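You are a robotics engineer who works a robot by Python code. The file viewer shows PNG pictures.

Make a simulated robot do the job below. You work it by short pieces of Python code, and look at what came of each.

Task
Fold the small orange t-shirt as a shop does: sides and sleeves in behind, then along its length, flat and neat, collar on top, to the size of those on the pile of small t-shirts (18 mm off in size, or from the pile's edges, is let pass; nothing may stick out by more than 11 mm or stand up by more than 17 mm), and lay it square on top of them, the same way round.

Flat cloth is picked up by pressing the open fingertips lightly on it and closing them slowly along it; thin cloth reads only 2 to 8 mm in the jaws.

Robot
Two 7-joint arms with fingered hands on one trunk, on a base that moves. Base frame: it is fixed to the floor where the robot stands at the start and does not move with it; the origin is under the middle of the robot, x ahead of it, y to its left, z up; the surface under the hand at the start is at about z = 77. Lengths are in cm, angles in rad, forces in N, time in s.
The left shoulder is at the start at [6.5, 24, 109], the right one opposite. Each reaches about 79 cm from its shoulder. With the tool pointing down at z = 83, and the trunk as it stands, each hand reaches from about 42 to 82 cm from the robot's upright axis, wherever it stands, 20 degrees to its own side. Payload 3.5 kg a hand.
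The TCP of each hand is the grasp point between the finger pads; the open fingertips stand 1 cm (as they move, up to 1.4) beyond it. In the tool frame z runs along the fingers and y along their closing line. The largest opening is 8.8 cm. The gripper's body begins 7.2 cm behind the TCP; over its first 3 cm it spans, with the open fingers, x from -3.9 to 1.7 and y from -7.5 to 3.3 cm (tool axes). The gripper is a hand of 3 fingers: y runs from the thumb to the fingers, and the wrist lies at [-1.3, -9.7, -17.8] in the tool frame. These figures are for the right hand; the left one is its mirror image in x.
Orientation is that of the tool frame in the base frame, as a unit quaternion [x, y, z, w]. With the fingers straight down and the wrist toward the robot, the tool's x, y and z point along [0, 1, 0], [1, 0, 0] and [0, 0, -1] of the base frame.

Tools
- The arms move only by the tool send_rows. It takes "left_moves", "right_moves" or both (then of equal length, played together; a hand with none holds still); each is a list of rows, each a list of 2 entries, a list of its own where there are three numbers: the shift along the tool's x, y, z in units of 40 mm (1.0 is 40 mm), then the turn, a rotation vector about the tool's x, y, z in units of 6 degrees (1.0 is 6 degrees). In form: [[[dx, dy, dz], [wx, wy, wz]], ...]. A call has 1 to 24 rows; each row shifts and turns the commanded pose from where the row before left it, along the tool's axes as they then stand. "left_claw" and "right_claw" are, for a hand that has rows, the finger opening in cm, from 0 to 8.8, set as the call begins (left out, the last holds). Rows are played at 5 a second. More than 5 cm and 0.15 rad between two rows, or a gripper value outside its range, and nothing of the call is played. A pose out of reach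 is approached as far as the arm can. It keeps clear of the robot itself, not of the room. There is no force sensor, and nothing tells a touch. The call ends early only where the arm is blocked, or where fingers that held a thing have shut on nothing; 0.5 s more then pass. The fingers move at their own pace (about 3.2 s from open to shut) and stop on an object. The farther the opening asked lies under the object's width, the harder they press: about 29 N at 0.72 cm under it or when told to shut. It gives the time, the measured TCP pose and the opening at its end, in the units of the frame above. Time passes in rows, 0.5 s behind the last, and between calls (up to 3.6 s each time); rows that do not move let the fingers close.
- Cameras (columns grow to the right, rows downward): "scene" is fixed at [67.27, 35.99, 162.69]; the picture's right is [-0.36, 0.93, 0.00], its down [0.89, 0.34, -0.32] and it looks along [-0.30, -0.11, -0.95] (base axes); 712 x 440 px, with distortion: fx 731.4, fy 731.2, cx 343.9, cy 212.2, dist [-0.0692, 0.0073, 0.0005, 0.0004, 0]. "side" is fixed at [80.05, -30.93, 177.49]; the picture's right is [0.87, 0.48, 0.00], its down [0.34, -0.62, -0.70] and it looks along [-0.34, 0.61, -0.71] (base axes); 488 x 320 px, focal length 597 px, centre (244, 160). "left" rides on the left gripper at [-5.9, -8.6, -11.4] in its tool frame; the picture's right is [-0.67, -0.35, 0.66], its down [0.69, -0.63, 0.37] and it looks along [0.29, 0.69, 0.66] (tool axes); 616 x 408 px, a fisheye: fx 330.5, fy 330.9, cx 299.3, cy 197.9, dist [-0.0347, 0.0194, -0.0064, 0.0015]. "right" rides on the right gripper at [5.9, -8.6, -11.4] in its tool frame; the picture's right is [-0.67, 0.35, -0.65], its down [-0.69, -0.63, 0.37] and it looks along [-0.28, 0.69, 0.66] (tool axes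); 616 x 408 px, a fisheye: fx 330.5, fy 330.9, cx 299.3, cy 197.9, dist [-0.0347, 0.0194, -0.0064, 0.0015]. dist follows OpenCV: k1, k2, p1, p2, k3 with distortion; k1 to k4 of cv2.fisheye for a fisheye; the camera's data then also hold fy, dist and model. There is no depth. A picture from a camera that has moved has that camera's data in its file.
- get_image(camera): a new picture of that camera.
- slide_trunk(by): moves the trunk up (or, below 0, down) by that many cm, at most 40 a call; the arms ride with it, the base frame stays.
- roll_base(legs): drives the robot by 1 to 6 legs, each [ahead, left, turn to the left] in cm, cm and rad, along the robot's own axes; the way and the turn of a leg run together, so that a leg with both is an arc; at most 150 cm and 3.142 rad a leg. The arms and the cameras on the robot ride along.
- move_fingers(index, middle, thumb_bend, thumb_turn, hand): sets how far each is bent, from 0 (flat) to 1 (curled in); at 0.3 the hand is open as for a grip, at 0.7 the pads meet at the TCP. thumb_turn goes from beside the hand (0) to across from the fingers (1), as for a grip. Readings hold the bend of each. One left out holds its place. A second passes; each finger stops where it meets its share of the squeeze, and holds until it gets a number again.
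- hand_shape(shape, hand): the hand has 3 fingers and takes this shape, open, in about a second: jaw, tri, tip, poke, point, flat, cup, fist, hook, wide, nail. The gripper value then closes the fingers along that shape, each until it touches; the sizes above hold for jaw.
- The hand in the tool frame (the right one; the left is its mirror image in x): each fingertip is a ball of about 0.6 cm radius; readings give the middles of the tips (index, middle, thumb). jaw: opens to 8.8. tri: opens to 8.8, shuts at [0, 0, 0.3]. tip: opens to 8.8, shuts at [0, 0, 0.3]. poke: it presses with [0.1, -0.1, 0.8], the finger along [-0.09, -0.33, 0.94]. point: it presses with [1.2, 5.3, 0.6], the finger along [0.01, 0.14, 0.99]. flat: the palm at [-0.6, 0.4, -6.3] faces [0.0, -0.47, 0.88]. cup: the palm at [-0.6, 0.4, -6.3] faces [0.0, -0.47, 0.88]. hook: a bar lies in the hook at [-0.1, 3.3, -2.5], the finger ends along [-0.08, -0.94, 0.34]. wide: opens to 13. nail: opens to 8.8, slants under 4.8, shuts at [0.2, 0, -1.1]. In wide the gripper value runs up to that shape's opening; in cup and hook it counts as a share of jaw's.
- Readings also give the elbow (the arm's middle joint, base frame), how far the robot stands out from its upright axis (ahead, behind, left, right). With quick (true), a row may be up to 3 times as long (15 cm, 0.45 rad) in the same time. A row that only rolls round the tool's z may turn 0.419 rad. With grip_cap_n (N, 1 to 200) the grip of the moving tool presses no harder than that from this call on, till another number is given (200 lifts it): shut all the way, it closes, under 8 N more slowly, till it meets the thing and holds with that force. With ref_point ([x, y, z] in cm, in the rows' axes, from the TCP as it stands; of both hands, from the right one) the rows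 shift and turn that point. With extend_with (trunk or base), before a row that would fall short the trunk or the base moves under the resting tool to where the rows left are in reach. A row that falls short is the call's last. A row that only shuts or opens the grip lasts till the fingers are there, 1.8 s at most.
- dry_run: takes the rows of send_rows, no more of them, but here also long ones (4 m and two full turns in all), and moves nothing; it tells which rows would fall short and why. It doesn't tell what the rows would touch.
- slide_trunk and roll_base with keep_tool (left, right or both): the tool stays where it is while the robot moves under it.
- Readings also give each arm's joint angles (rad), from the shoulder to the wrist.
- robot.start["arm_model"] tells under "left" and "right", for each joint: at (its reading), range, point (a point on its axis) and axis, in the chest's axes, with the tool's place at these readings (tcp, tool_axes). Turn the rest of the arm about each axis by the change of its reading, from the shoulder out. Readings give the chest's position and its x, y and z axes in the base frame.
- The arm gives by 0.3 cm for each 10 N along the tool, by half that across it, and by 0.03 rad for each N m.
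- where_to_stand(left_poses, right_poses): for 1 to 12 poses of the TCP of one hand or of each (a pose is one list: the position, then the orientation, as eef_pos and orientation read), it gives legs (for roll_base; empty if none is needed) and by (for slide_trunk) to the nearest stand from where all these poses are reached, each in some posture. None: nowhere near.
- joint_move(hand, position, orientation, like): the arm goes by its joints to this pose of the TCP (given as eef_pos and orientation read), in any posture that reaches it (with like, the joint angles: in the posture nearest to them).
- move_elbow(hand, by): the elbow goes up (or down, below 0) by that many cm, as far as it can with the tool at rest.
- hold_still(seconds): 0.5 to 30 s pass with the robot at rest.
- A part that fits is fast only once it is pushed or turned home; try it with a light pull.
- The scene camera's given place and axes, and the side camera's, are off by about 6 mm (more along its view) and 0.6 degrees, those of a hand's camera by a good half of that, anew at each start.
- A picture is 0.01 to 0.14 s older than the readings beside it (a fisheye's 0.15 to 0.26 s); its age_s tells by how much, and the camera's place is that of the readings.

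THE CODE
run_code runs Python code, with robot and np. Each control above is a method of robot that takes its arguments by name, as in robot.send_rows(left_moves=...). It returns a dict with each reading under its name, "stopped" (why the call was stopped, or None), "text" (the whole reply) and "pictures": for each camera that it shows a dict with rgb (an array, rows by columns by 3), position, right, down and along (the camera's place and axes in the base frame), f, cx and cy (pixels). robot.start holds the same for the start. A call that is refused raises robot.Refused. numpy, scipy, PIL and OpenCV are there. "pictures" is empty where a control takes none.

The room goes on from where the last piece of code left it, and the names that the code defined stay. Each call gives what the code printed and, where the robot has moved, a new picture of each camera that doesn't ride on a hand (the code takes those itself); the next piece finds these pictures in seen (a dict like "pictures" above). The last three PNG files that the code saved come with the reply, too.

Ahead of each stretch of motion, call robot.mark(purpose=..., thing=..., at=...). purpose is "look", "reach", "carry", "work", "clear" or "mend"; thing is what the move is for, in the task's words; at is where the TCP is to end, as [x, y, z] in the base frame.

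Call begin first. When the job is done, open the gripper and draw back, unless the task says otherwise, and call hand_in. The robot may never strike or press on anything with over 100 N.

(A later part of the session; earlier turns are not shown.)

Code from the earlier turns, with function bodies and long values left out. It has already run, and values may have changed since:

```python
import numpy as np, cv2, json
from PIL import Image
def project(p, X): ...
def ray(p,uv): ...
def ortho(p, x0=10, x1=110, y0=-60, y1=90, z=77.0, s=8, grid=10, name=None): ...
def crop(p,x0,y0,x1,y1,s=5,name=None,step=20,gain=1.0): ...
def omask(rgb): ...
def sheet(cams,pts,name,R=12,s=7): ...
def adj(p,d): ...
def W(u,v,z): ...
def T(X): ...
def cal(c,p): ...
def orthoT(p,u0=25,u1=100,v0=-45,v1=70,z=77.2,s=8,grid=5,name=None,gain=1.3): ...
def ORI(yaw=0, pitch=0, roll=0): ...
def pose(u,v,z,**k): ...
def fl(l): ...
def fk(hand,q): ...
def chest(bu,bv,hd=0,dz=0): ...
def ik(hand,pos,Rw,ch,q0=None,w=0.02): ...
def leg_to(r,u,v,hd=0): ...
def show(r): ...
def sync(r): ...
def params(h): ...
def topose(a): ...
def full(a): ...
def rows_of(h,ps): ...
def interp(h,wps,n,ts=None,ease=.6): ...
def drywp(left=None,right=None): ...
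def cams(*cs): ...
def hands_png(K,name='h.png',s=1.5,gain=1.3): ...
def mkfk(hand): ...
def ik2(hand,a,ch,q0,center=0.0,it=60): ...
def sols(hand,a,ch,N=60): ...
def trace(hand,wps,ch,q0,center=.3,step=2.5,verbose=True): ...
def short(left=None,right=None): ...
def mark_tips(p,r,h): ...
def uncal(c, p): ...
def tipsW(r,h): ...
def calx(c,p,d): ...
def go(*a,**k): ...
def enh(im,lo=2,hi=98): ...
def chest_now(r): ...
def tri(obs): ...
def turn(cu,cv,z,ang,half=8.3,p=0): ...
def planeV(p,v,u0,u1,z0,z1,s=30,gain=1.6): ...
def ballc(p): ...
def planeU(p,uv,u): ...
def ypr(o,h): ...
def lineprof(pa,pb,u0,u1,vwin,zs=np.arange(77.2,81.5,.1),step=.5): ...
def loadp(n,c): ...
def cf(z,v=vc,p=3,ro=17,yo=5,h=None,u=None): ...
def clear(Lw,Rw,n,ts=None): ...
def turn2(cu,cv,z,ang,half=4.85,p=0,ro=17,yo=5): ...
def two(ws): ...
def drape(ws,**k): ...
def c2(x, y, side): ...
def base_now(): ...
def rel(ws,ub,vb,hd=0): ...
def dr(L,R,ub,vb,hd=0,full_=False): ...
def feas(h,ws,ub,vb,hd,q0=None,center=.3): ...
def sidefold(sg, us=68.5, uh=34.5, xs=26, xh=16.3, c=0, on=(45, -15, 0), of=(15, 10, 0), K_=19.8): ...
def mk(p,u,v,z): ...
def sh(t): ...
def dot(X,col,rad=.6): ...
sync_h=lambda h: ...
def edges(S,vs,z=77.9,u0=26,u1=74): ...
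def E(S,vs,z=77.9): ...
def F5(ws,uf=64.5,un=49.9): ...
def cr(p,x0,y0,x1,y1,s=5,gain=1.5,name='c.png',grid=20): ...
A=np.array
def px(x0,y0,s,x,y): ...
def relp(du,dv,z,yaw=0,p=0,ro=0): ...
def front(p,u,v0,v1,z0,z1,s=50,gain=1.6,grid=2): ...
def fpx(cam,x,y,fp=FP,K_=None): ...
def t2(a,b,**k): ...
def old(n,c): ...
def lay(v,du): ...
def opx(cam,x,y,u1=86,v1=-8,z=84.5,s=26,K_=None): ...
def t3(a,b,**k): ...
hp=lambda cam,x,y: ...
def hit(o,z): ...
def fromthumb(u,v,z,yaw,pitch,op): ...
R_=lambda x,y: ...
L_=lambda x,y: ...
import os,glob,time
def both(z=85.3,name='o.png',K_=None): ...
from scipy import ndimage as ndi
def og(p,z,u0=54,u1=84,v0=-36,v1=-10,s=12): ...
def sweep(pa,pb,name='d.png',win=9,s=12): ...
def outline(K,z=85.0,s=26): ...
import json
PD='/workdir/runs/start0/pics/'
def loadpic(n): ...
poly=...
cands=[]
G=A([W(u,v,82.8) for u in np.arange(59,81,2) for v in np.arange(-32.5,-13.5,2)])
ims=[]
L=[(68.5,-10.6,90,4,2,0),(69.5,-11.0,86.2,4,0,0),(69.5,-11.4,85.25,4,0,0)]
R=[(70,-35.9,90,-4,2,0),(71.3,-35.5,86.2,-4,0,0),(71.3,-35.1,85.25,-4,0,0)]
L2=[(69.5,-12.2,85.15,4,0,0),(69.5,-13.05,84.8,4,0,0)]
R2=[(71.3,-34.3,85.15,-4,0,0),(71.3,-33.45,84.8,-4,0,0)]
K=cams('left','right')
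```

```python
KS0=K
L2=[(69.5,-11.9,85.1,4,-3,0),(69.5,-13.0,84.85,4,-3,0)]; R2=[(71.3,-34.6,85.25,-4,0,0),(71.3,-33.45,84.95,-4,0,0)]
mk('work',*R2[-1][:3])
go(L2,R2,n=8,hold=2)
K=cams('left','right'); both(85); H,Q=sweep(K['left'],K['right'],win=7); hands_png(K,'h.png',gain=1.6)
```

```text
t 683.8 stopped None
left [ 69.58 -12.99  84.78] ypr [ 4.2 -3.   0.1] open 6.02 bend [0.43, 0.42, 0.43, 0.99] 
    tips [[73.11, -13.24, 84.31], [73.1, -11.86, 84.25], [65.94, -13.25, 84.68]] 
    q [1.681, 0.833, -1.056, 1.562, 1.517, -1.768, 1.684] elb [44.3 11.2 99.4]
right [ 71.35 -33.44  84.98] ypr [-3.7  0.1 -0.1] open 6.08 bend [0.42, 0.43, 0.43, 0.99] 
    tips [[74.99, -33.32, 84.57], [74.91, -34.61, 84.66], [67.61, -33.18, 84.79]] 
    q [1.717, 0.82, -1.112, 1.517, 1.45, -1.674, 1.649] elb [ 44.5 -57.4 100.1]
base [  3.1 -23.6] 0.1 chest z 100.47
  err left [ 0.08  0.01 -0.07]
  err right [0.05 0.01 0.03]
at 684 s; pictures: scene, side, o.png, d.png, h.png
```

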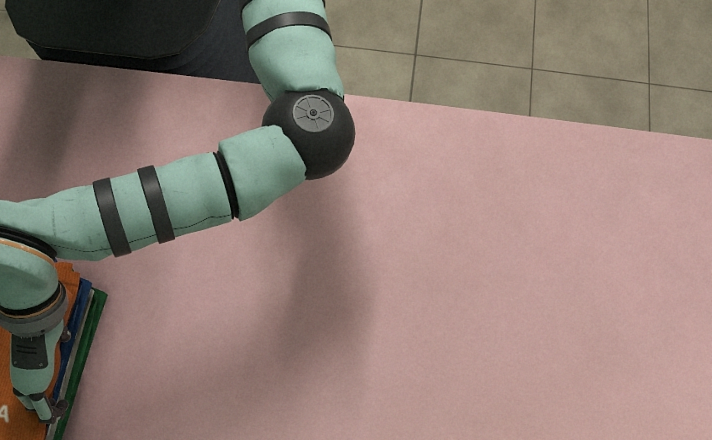

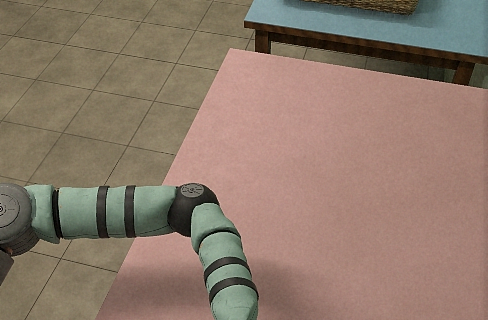

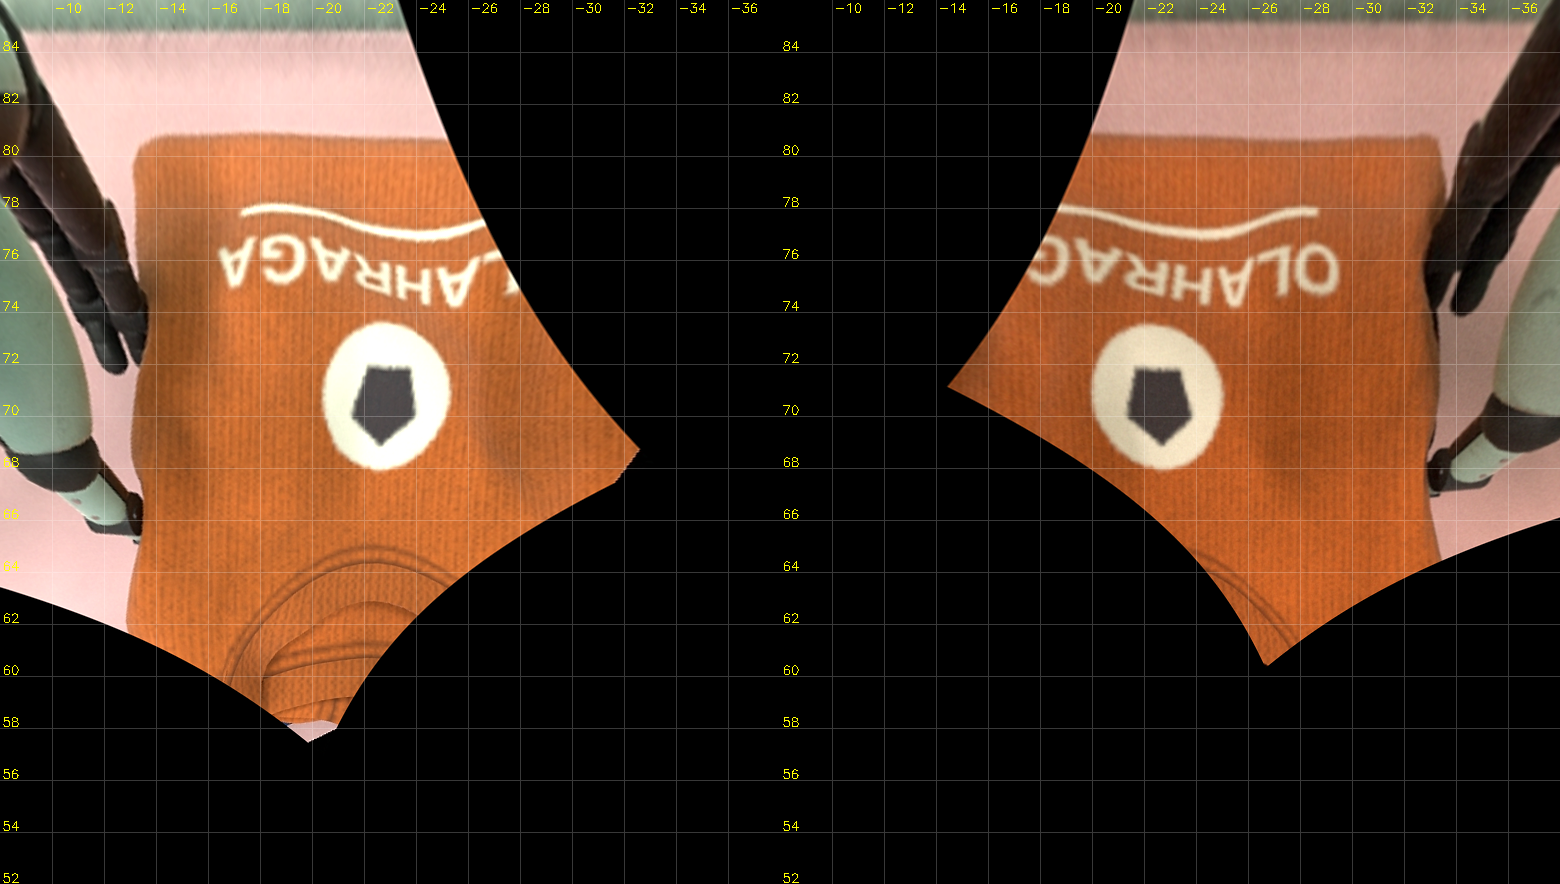

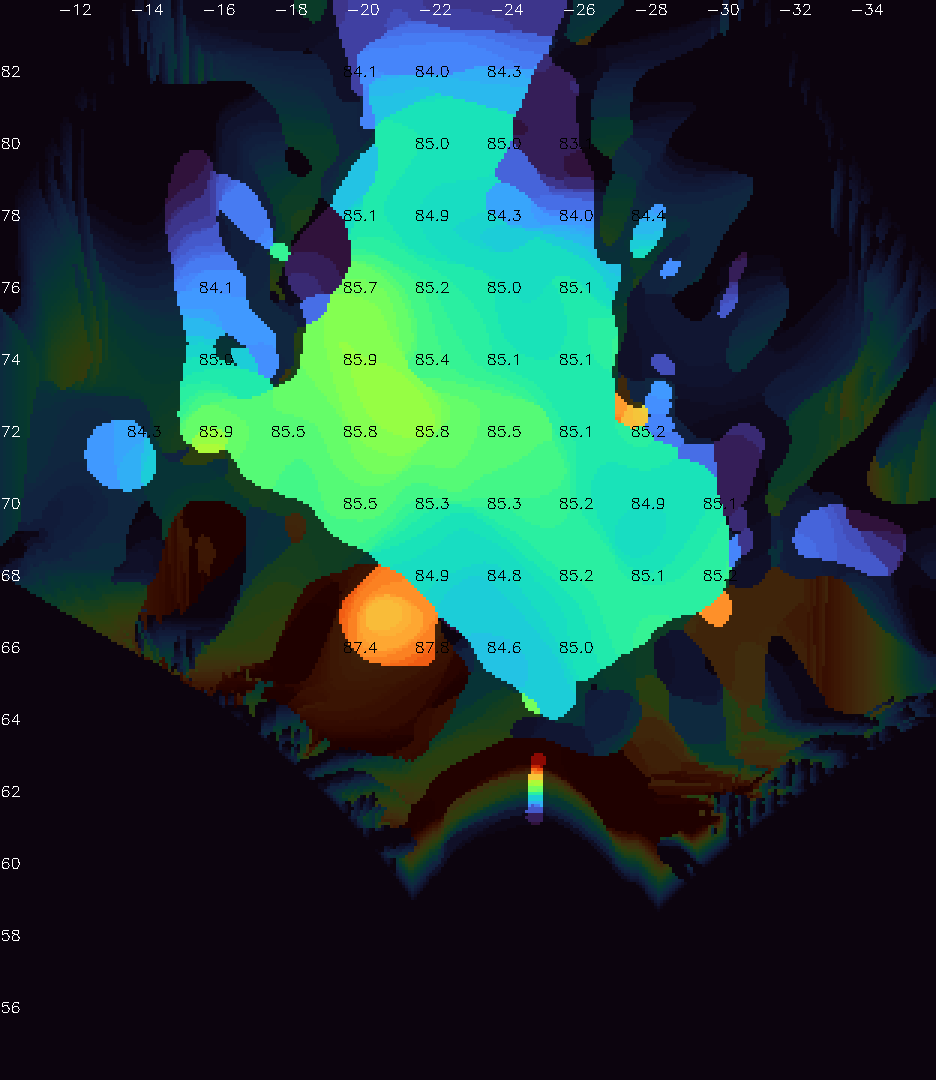

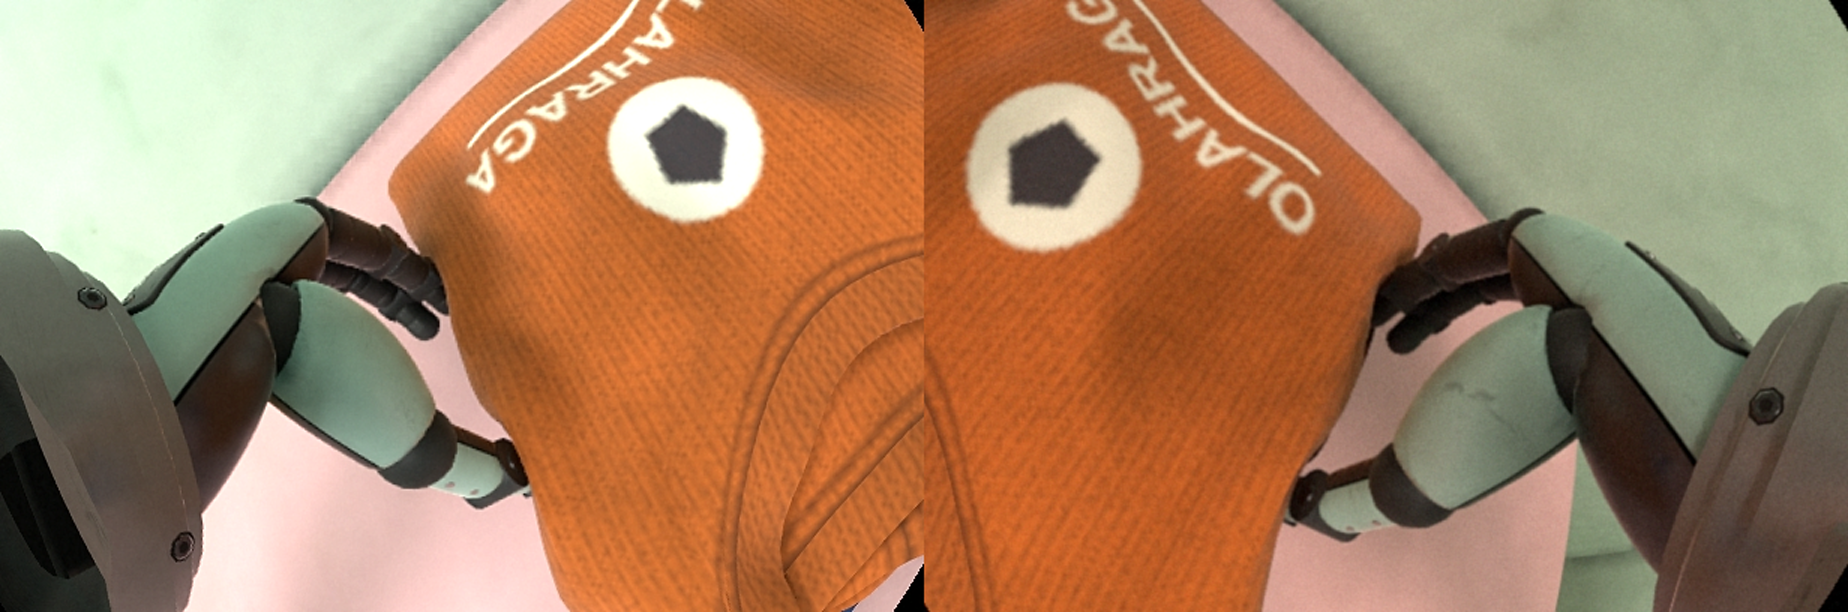

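```python
L2=[(69.5,-11.4,84.95,4,-2,0)]; R2=[(71.3,-35.1,85.0,-4,0,0)]
mk('work',*R2[-1][:3])
go(L2,R2,n=6,hold=1)
K=cams('left','right'); both(85)
def edges(K,z=85.0,s=40,us=np.arange(62,81,1.5)):
    for c in('left','right'):
        im=orthoT(K[c],52,86,-38,-8,z=z,s=s,grid=0,gain=1).astype(float)
        f=ndi.gaussian_filter((im[...,0]-im[...,2])/(im.sum(2)+10),1)
        out=[]
        for u in us:
            row=f[int((86-u)*s)]; row=row[:int(7.5*s)][::-1] if c=='left' else row[int(23*s):]
            j=np.argmax(row<.30); out.append(-15.5+j/s if c=='left' else -31-j/s)
        print(c,np.round(out,2))
print(np.arange(62,81,1.5)); edges(KS0); edges(K)
```

```text
t 685.3 stopped None
left [ 69.56 -11.42  84.93] ypr [ 4.1 -2.1  0.2] open 6.02 bend [0.43, 0.42, 0.43, 0.99] 
    tips [[73.09, -11.67, 84.52], [73.09, -10.3, 84.46], [65.92, -11.67, 84.77]] 
    q [1.66, 0.878, -1.044, 1.599, 1.504, -1.751, 1.67] elb [43.7 12.5 99.4]
right [ 71.37 -35.05  85.07] ypr [-3.7  0.1 -0.1] open 5.86 bend [0.43, 0.43, 0.43, 0.99] 
    tips [[74.99, -34.86, 84.64], [74.93, -36.22, 84.75], [67.64, -34.79, 84.88]] 
    q [1.7, 0.862, -1.1, 1.538, 1.454, -1.662, 1.621] elb [ 44.  -58.7 100.1]
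base [  3.1 -23.6] 0.1 chest z 100.47
  err left [ 0.06 -0.02 -0.02]
  err right [0.07 0.05 0.07]
[62.  63.5 65.  66.5 68.  69.5 71.  72.5 74.  75.5 77.  78.5 80. ]
left [-12.85 -12.82 -12.82 -12.92 -13.32 -12.8  -12.8  -12.95 -13.05 -13.28
 -13.22 -13.28 -13.42]
right [-31.   -33.28 -33.67 -33.75 -33.83 -33.88 -33.92 -33.88 -33.8  -33.72
 -33.7  -33.62 -33.33]
left [-12.85 -12.88 -12.95 -12.98 -13.15 -12.85 -12.9  -13.08 -13.38 -13.58
 -13.5  -13.25 -13.42]
right [-31.   -33.1  -33.78 -33.78 -33.72 -33.85 -33.95 -33.95 -33.8  -33.55
 -33.72 -33.8  -33.5 ]
at 685 s; pictures: scene, side, o.png
```

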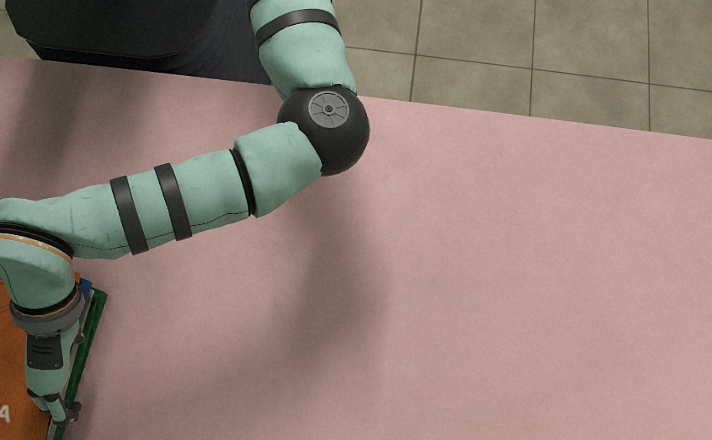

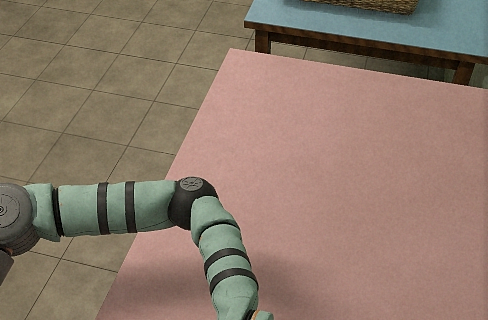

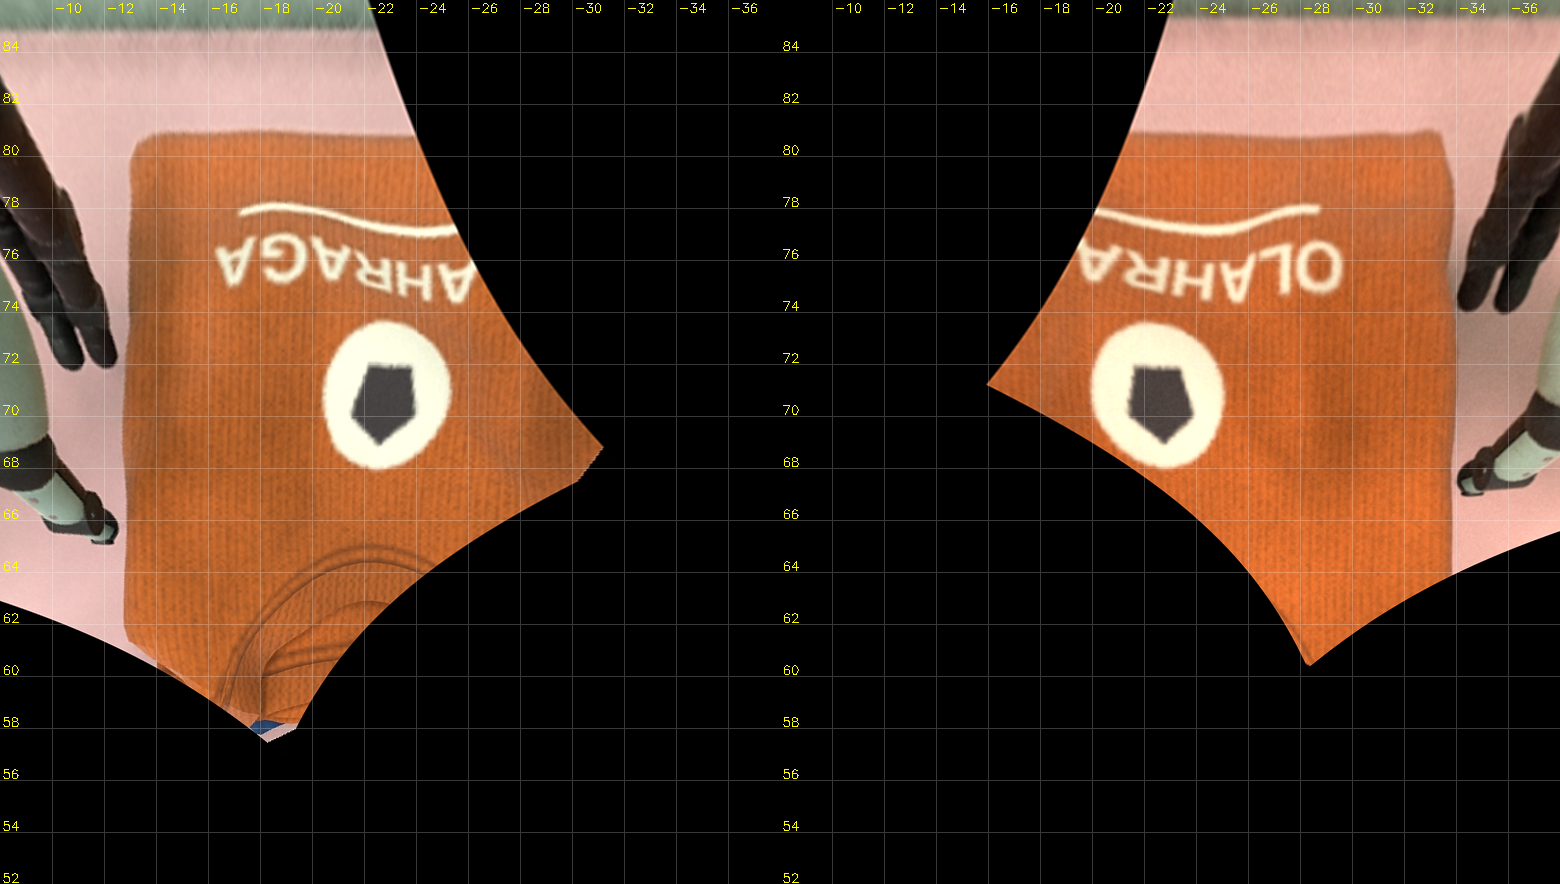

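```python
L=[(68.5,-10.6,88,3,0,0),(64,-10,93,0,4,0),(61,-10,96,0,5,0)]
R=[(71.3,-35.2,87.3,-4,0,0),(71.4,-32.0,88.3,-4,0,0),(71.4,-30.2,87.0,-4,0,0)]
print(short(L,R))
mk('work',71.4,-29.3,85.0)
go(L,R,n=10,right_claw=7.8)
go(None,[(71.4,-30.2,85.0,-4,0,0)],n=5,hold=1)
K=cams('left','right'); both(85); edges(K)
```

```text
every row is in reach
t 687.8 stopped None
left [61.05 -9.98 95.97] ypr [-0.   5.   0.1] open 6.02 bend [0.43, 0.42, 0.43, 0.99] 
    tips [[64.58, -10.48, 96.0], [64.68, -9.11, 95.95], [57.45, -9.96, 95.36]] 
    q [1.822, 1.134, -0.986, 2.016, 1.758, -1.934, 1.88] elb [ 40.2  17.6 106.1]
right [ 71.41 -30.13  87.01] ypr [-3.7  0.1 -0.2] open 7.6 bend [0.35, 0.35, 0.35, 0.98] 
    tips [[75.91, -29.88, 86.78], [75.8, -31.39, 86.79], [66.83, -29.79, 86.82]] 
    q [1.785, 0.738, -1.117, 1.449, 1.489, -1.733, 1.684] elb [ 45.4 -54.5 101.3]
base [  3.1 -23.6] 0.1 chest z 100.47
  err left [ 0.05  0.02 -0.03]
  err right [0.01 0.07 0.01]
t 689.5 stopped None
left [61.04 -9.93 96.01] ypr [-0.   5.   0.1] open 6.02 bend [0.43, 0.42, 0.43, 0.99] 
    tips [[64.57, -10.43, 96.04], [64.67, -9.06, 95.99], [57.44, -9.92, 95.4]] 
    q [1.822, 1.134, -0.986, 2.014, 1.758, -1.934, 1.876] elb [ 40.2  17.6 106.1]
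right [ 71.38 -30.13  85.12] ypr [-3.7  0.3 -0.2] open 7.96 bend [0.34, 0.35, 0.35, 0.98] 
    tips [[76.0, -29.94, 84.73], [75.82, -31.3, 84.8], [66.8, -29.78, 84.92]] 
    q [1.751, 0.73, -1.127, 1.456, 1.443, -1.702, 1.689] elb [ 45.4 -54.7 100.2]
base [  3.1 -23.6] 0.1 chest z 100.48
  err right [-0.02  0.07  0.12]
left [-13.08 -13.05 -13.15 -13.15 -13.1  -12.88 -12.98 -13.08 -13.15 -13.18
 -13.1  -13.2  -13.35]
right [-31.   -31.   -31.48 -33.72 -31.   -31.18 -31.8  -32.12 -32.52 -31.
 -31.   -31.   -31.02]
at 690 s; pictures: scene, side, o.png
```

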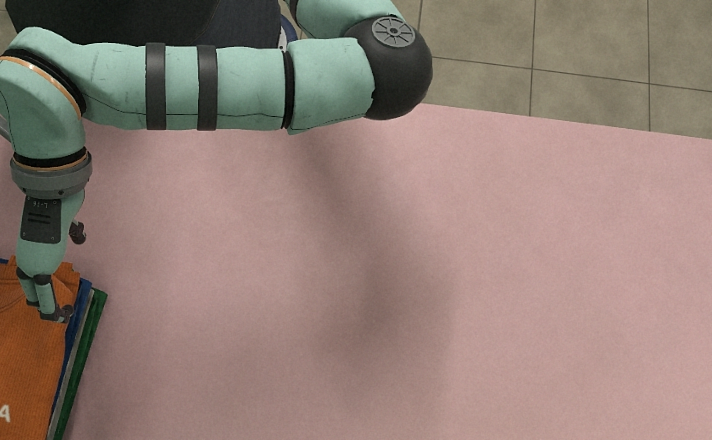

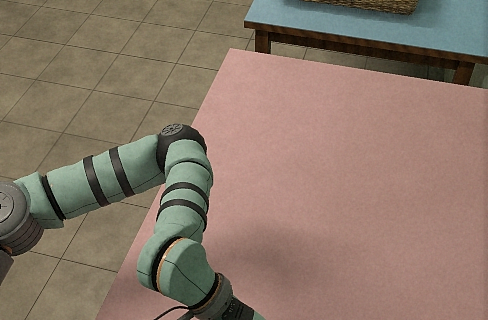

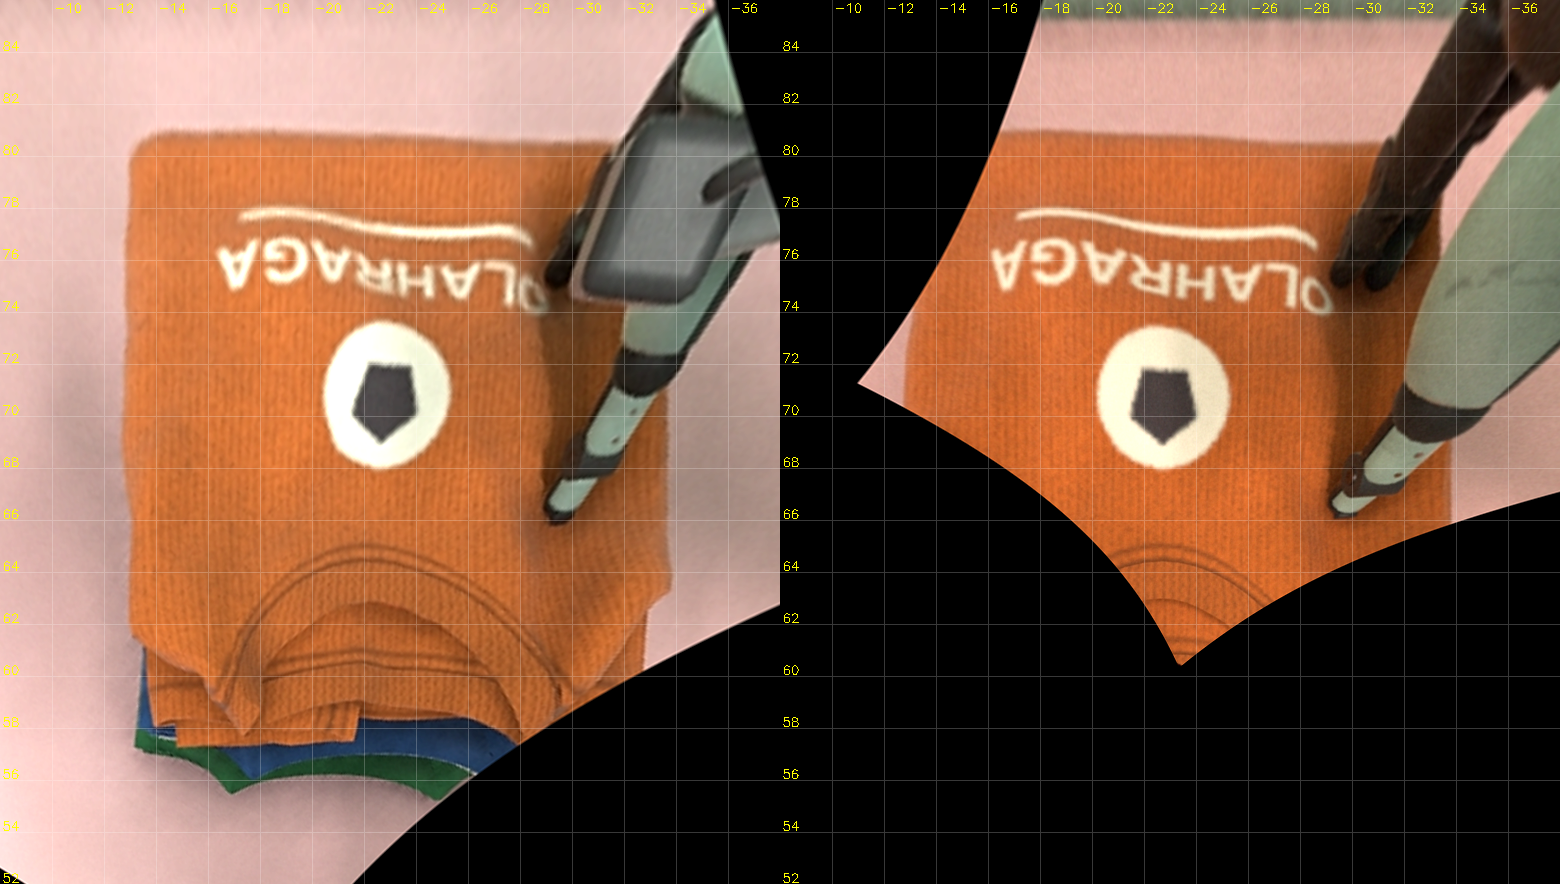

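```python
go(None,[(71.4,-30.15,84.88,-4,1.2,0),(71.4,-29.25,84.88,-4,1.2,0)],n=7,hold=1)
K=cams('left','right'); both(85,name='a.png')
mk('clear',61,-36.5,96)
go(None,[(71.4,-29.3,87.6,-4,1.2,0)],n=4,ease=.3)
go(None,[(68,-33,92.5,-2,3,0),(61,-36.5,96,0,5,0)],n=9,ease=.5)
K=cams('left','right'); both(85); outline(K); H,Q=sweep(K['left'],K['right'],win=7)
```

```text
t 691.7 stopped None
left [61.05 -9.96 96.03] ypr [-0.   5.   0.1] open 6.02 bend [0.43, 0.42, 0.43, 0.99] 
    tips [[64.58, -10.46, 96.06], [64.69, -9.09, 96.01], [57.45, -9.95, 95.42]] 
    q [1.822, 1.136, -0.986, 2.014, 1.758, -1.934, 1.876] elb [ 40.2  17.6 106.1]
right [ 71.44 -29.29  85.05] ypr [-3.8  1.1 -0.1] open 7.56 bend [0.35, 0.37, 0.37, 1.0] 
    tips [[75.75, -29.12, 84.63], [75.63, -30.53, 84.89], [67.37, -29.24, 84.67]] 
    q [1.754, 0.71, -1.133, 1.45, 1.422, -1.7, 1.705] elb [ 45.6 -54.  100.1]
base [  3.1 -23.6] 0.1 chest z 100.48
  err right [ 0.04 -0.04  0.17]
t 693.1 stopped None
left [61.06 -9.92 96.02] ypr [-0.   5.   0.1] open 6.02 bend [0.43, 0.42, 0.43, 0.99] 
    tips [[64.59, -10.42, 96.05], [64.7, -9.05, 96.0], [57.46, -9.91, 95.41]] 
    q [1.824, 1.136, -0.986, 2.014, 1.759, -1.934, 1.878] elb [ 40.2  17.6 106.2]
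right [ 71.4  -29.22  87.64] ypr [-3.7  1.1 -0. ] open 8.0 bend [0.34, 0.35, 0.34, 0.98] 
    tips [[75.7, -29.02, 87.36], [75.76, -30.5, 87.4], [66.89, -28.92, 87.28]] 
    q [1.798, 0.719, -1.114, 1.447, 1.48, -1.745, 1.705] elb [ 45.7 -54.  101.5]
base [  3.1 -23.6] 0.1 chest z 100.47
  err right [0.   0.08 0.04]
t 695.3 stopped None
left [61.05 -9.99 96.03] ypr [0.1 5.  0.1] open 6.02 bend [0.43, 0.42, 0.43, 0.99] 
    tips [[64.58, -10.48, 96.06], [64.68, -9.11, 96.01], [57.44, -9.98, 95.42]] 
    q [1.822, 1.134, -0.986, 2.012, 1.758, -1.934, 1.876] elb [ 40.2  17.6 106.1]
right [ 60.95 -36.53  95.98] ypr [-0.2  4.9  0.1] open 8.0 bend [0.35, 0.35, 0.34, 0.98] 
    tips [[65.02, -35.99, 95.83], [65.39, -37.54, 96.04], [56.4, -36.48, 95.32]] 
    q [1.857, 1.14, -1.031, 2.014, 1.754, -1.902, 1.885] elb [ 40.2 -64.3 106.9]
base [  3.1 -23.6] 0.1 chest z 100.48
  err right [-0.05 -0.03 -0.02]
left [ 51.  -15.8 106.9]
 u [59. 61. 63. 65. 67. 69. 71. 73. 75. 77. 79.]
 L [-13.85 -13.62 -13.   -13.   -12.92 -12.73 -12.85 -12.96 -12.96 -12.92
 -13.08]
 R [-30.73 -32.81 -32.92 -33.58 -33.5  -33.65 -33.81 -33.73 -33.5  -33.42
 -33.5 ]
 v [-14.5 -16.5 -18.5 -20.5 -22.5 -24.5 -26.5 -28.5 -30.5 -32.5]
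 F [80.73 80.73 80.77 80.62 80.58 80.42 80.31 80.19 80.35 80.85]
 N [58.12 57.31 57.46 57.54 58.38 58.38 58.35 57.65 58.85 60.  ]
right [ 52.  -30.7 106.5]
 u [59. 61. 63. 65. 67. 69. 71. 73. 75. 77. 79.]
 L [-19.73 -16.73 -13.23 -12.81 -12.85 -12.81 -12.85 -13.04 -13.31 -13.38
 -13.35]
 R [-33.27 -33.42 -33.5  -33.5  -33.58 -33.77 -33.81 -33.77 -33.58 -33.5
 -33.5 ]
 v [-14.5 -16.5 -18.5 -20.5 -22.5 -24.5 -26.5 -28.5 -30.5 -32.5]
 F [80.62 80.65 80.65 80.5  80.42 80.31 80.19 80.08 80.12 80.65]
 N [62.27 61.12 59.81 58.42 58.19 58.15 58.23 57.54 57.46 57.73]
at 695 s; pictures: scene, side, a.png, o.png, d.png
```

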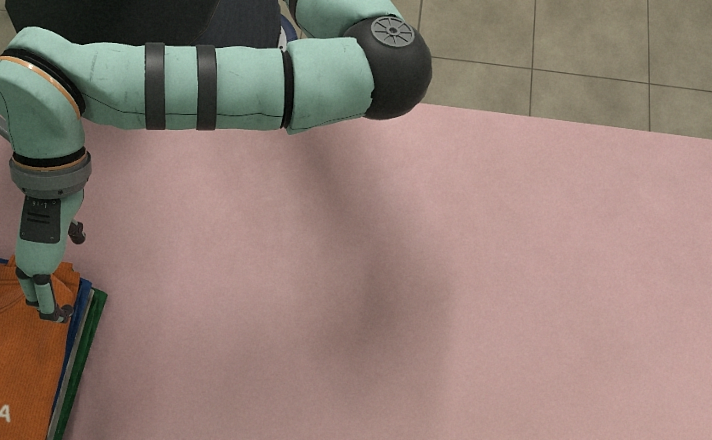

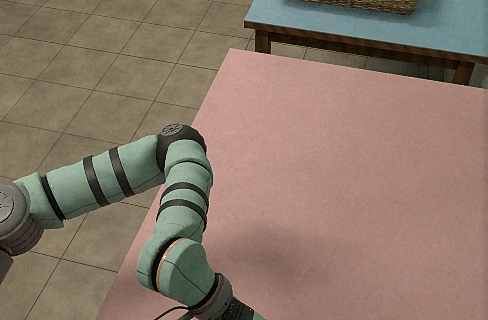

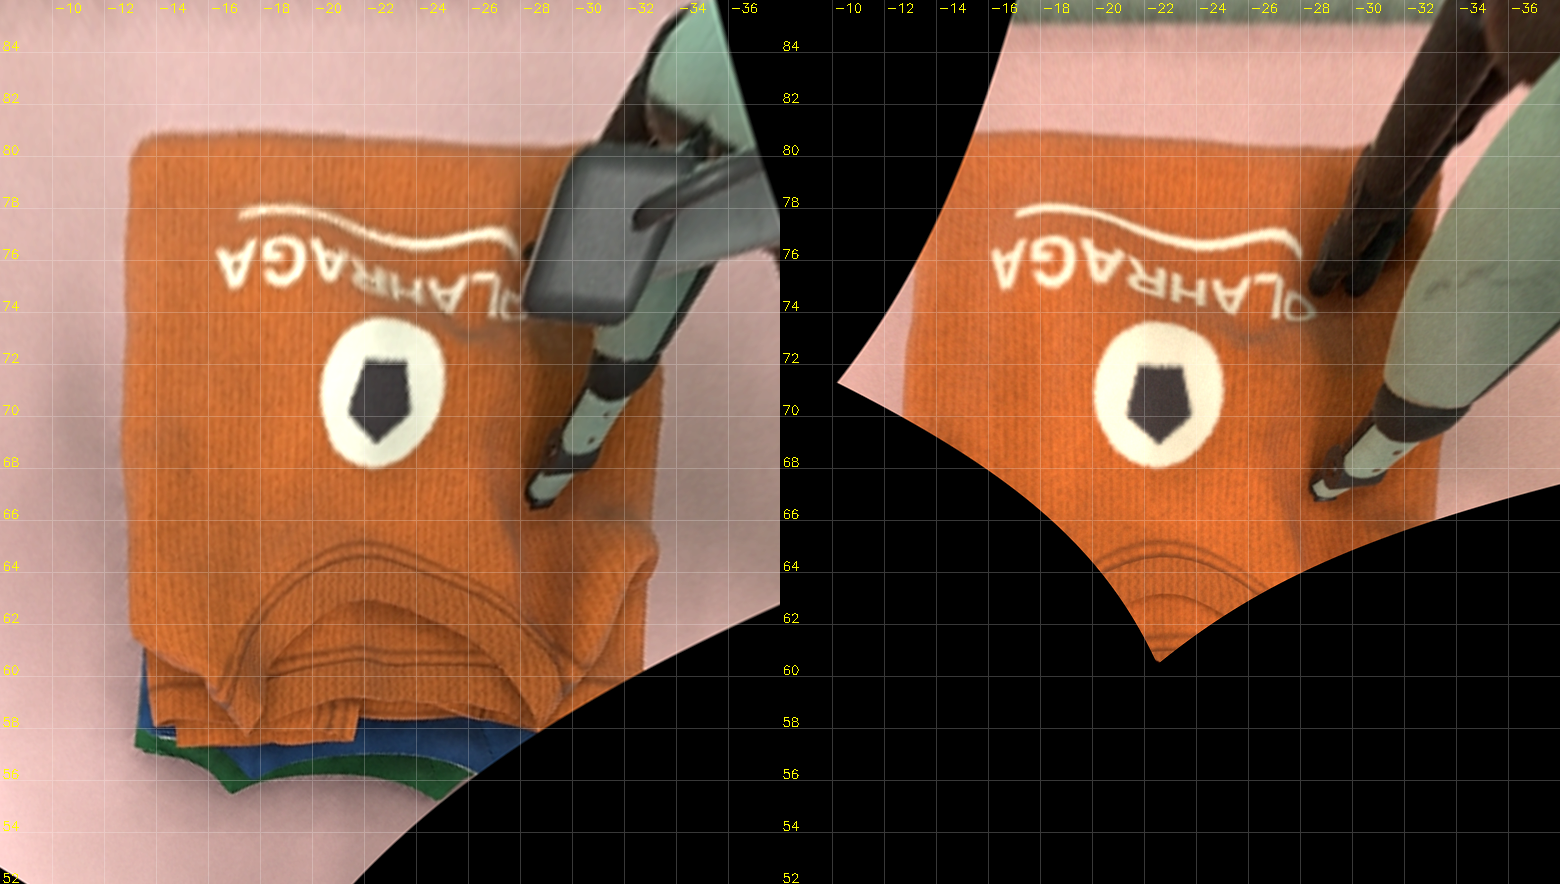

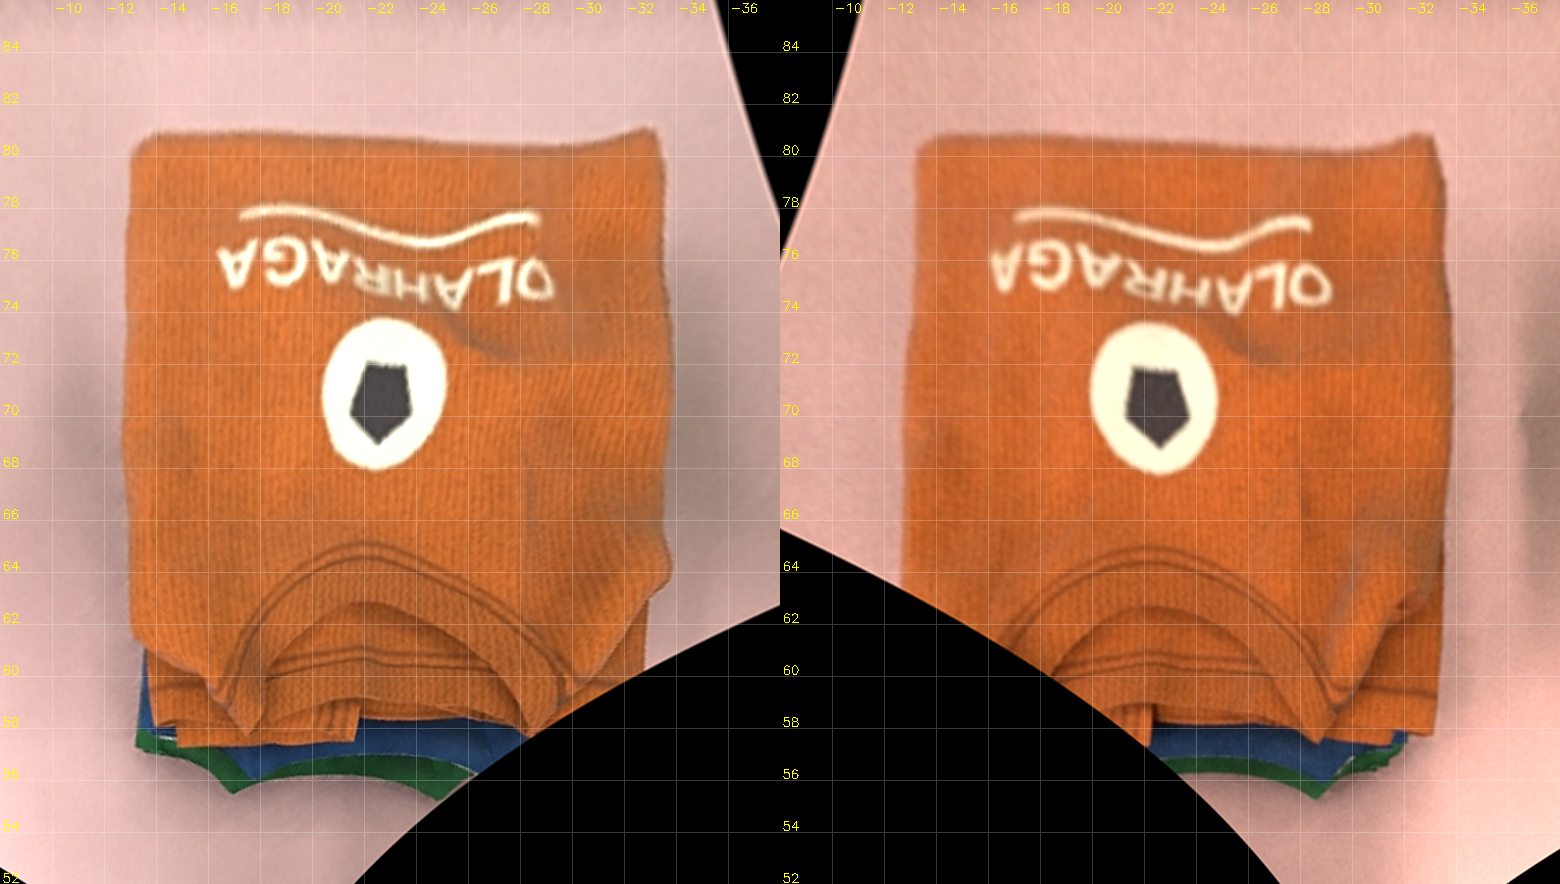

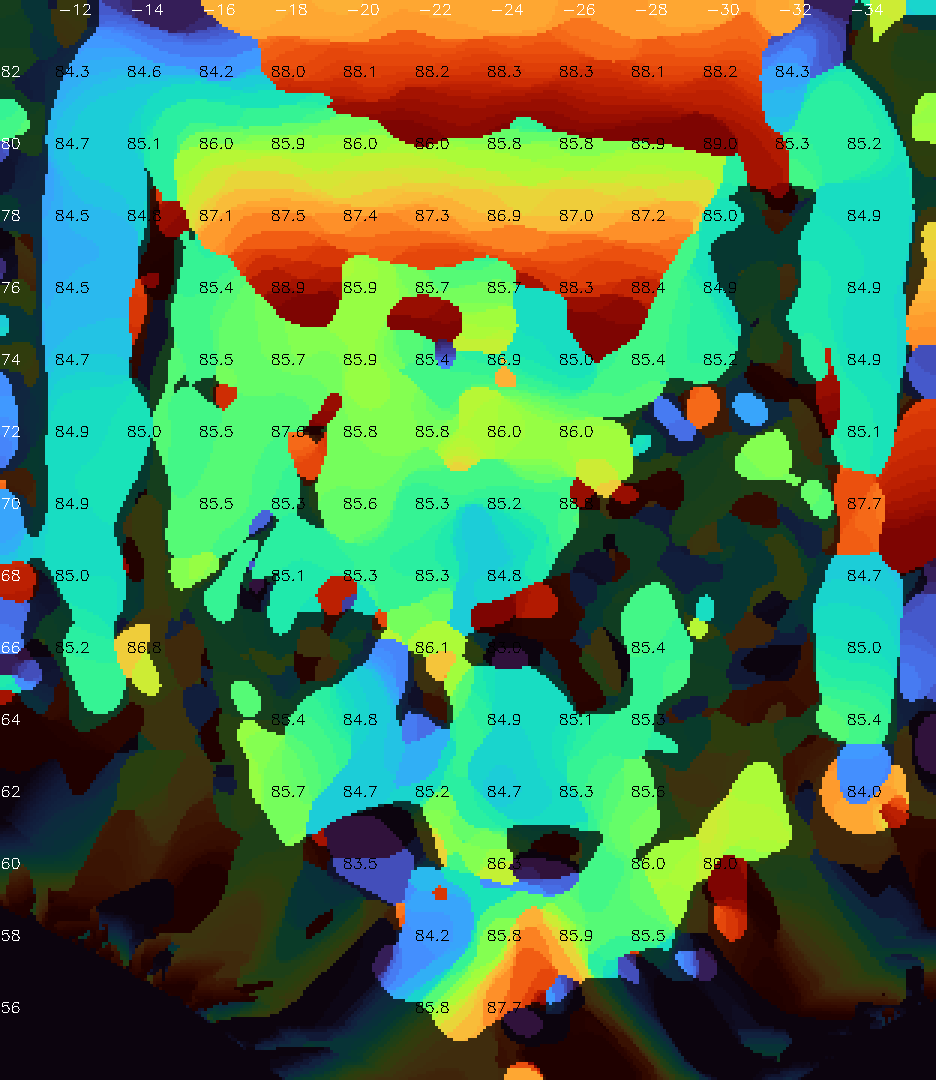

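```python
a=orthoT(K['left'],56,76,-36,-24,z=86,s=55,grid=2,gain=1.8); b=orthoT(K['right'],56,76,-36,-24,z=86,s=55,grid=2,gain=1.8)
Image.fromarray(np.hstack([a,b])).save('a.png')
im=cr(K['left'],480,30,616,170,s=6,gain=1.8); im2=cr(K['right'],70,170,210,310,s=6,gain=1.8)
Image.fromarray(np.hstack([im,im2])).save('c.png')
def t3z(a,b,z=85): return tri([opx('left',*a,z=z),opx('right',b[0]-780,b[1],z=z)])
for n,a,b in [('Rcorner',(670,578),(1428,598)),('rim',(648,593),(1403,597)),('ball',(380,405),(1157,409)),('FR',(652,129),(1428,135)),('ruck',(490,345),(1262,347))]: print(n,t3z(a,b))
```

```text
Rcorner (array([ 62.79, -32.8 ,  86.07]), [3.8, 4.3])
rim (array([ 62.41, -31.88,  86.31]), [0.6, 0.6])
ball (array([ 70.19, -22.55,  85.17]), [0.6, 0.7])
FR (array([ 80.71, -32.91,  85.16]), [0.6, 0.6])
ruck (array([ 72.27, -26.62,  85.43]), [0.3, 0.3])
at 695 s; pictures: a.png, c.png
```

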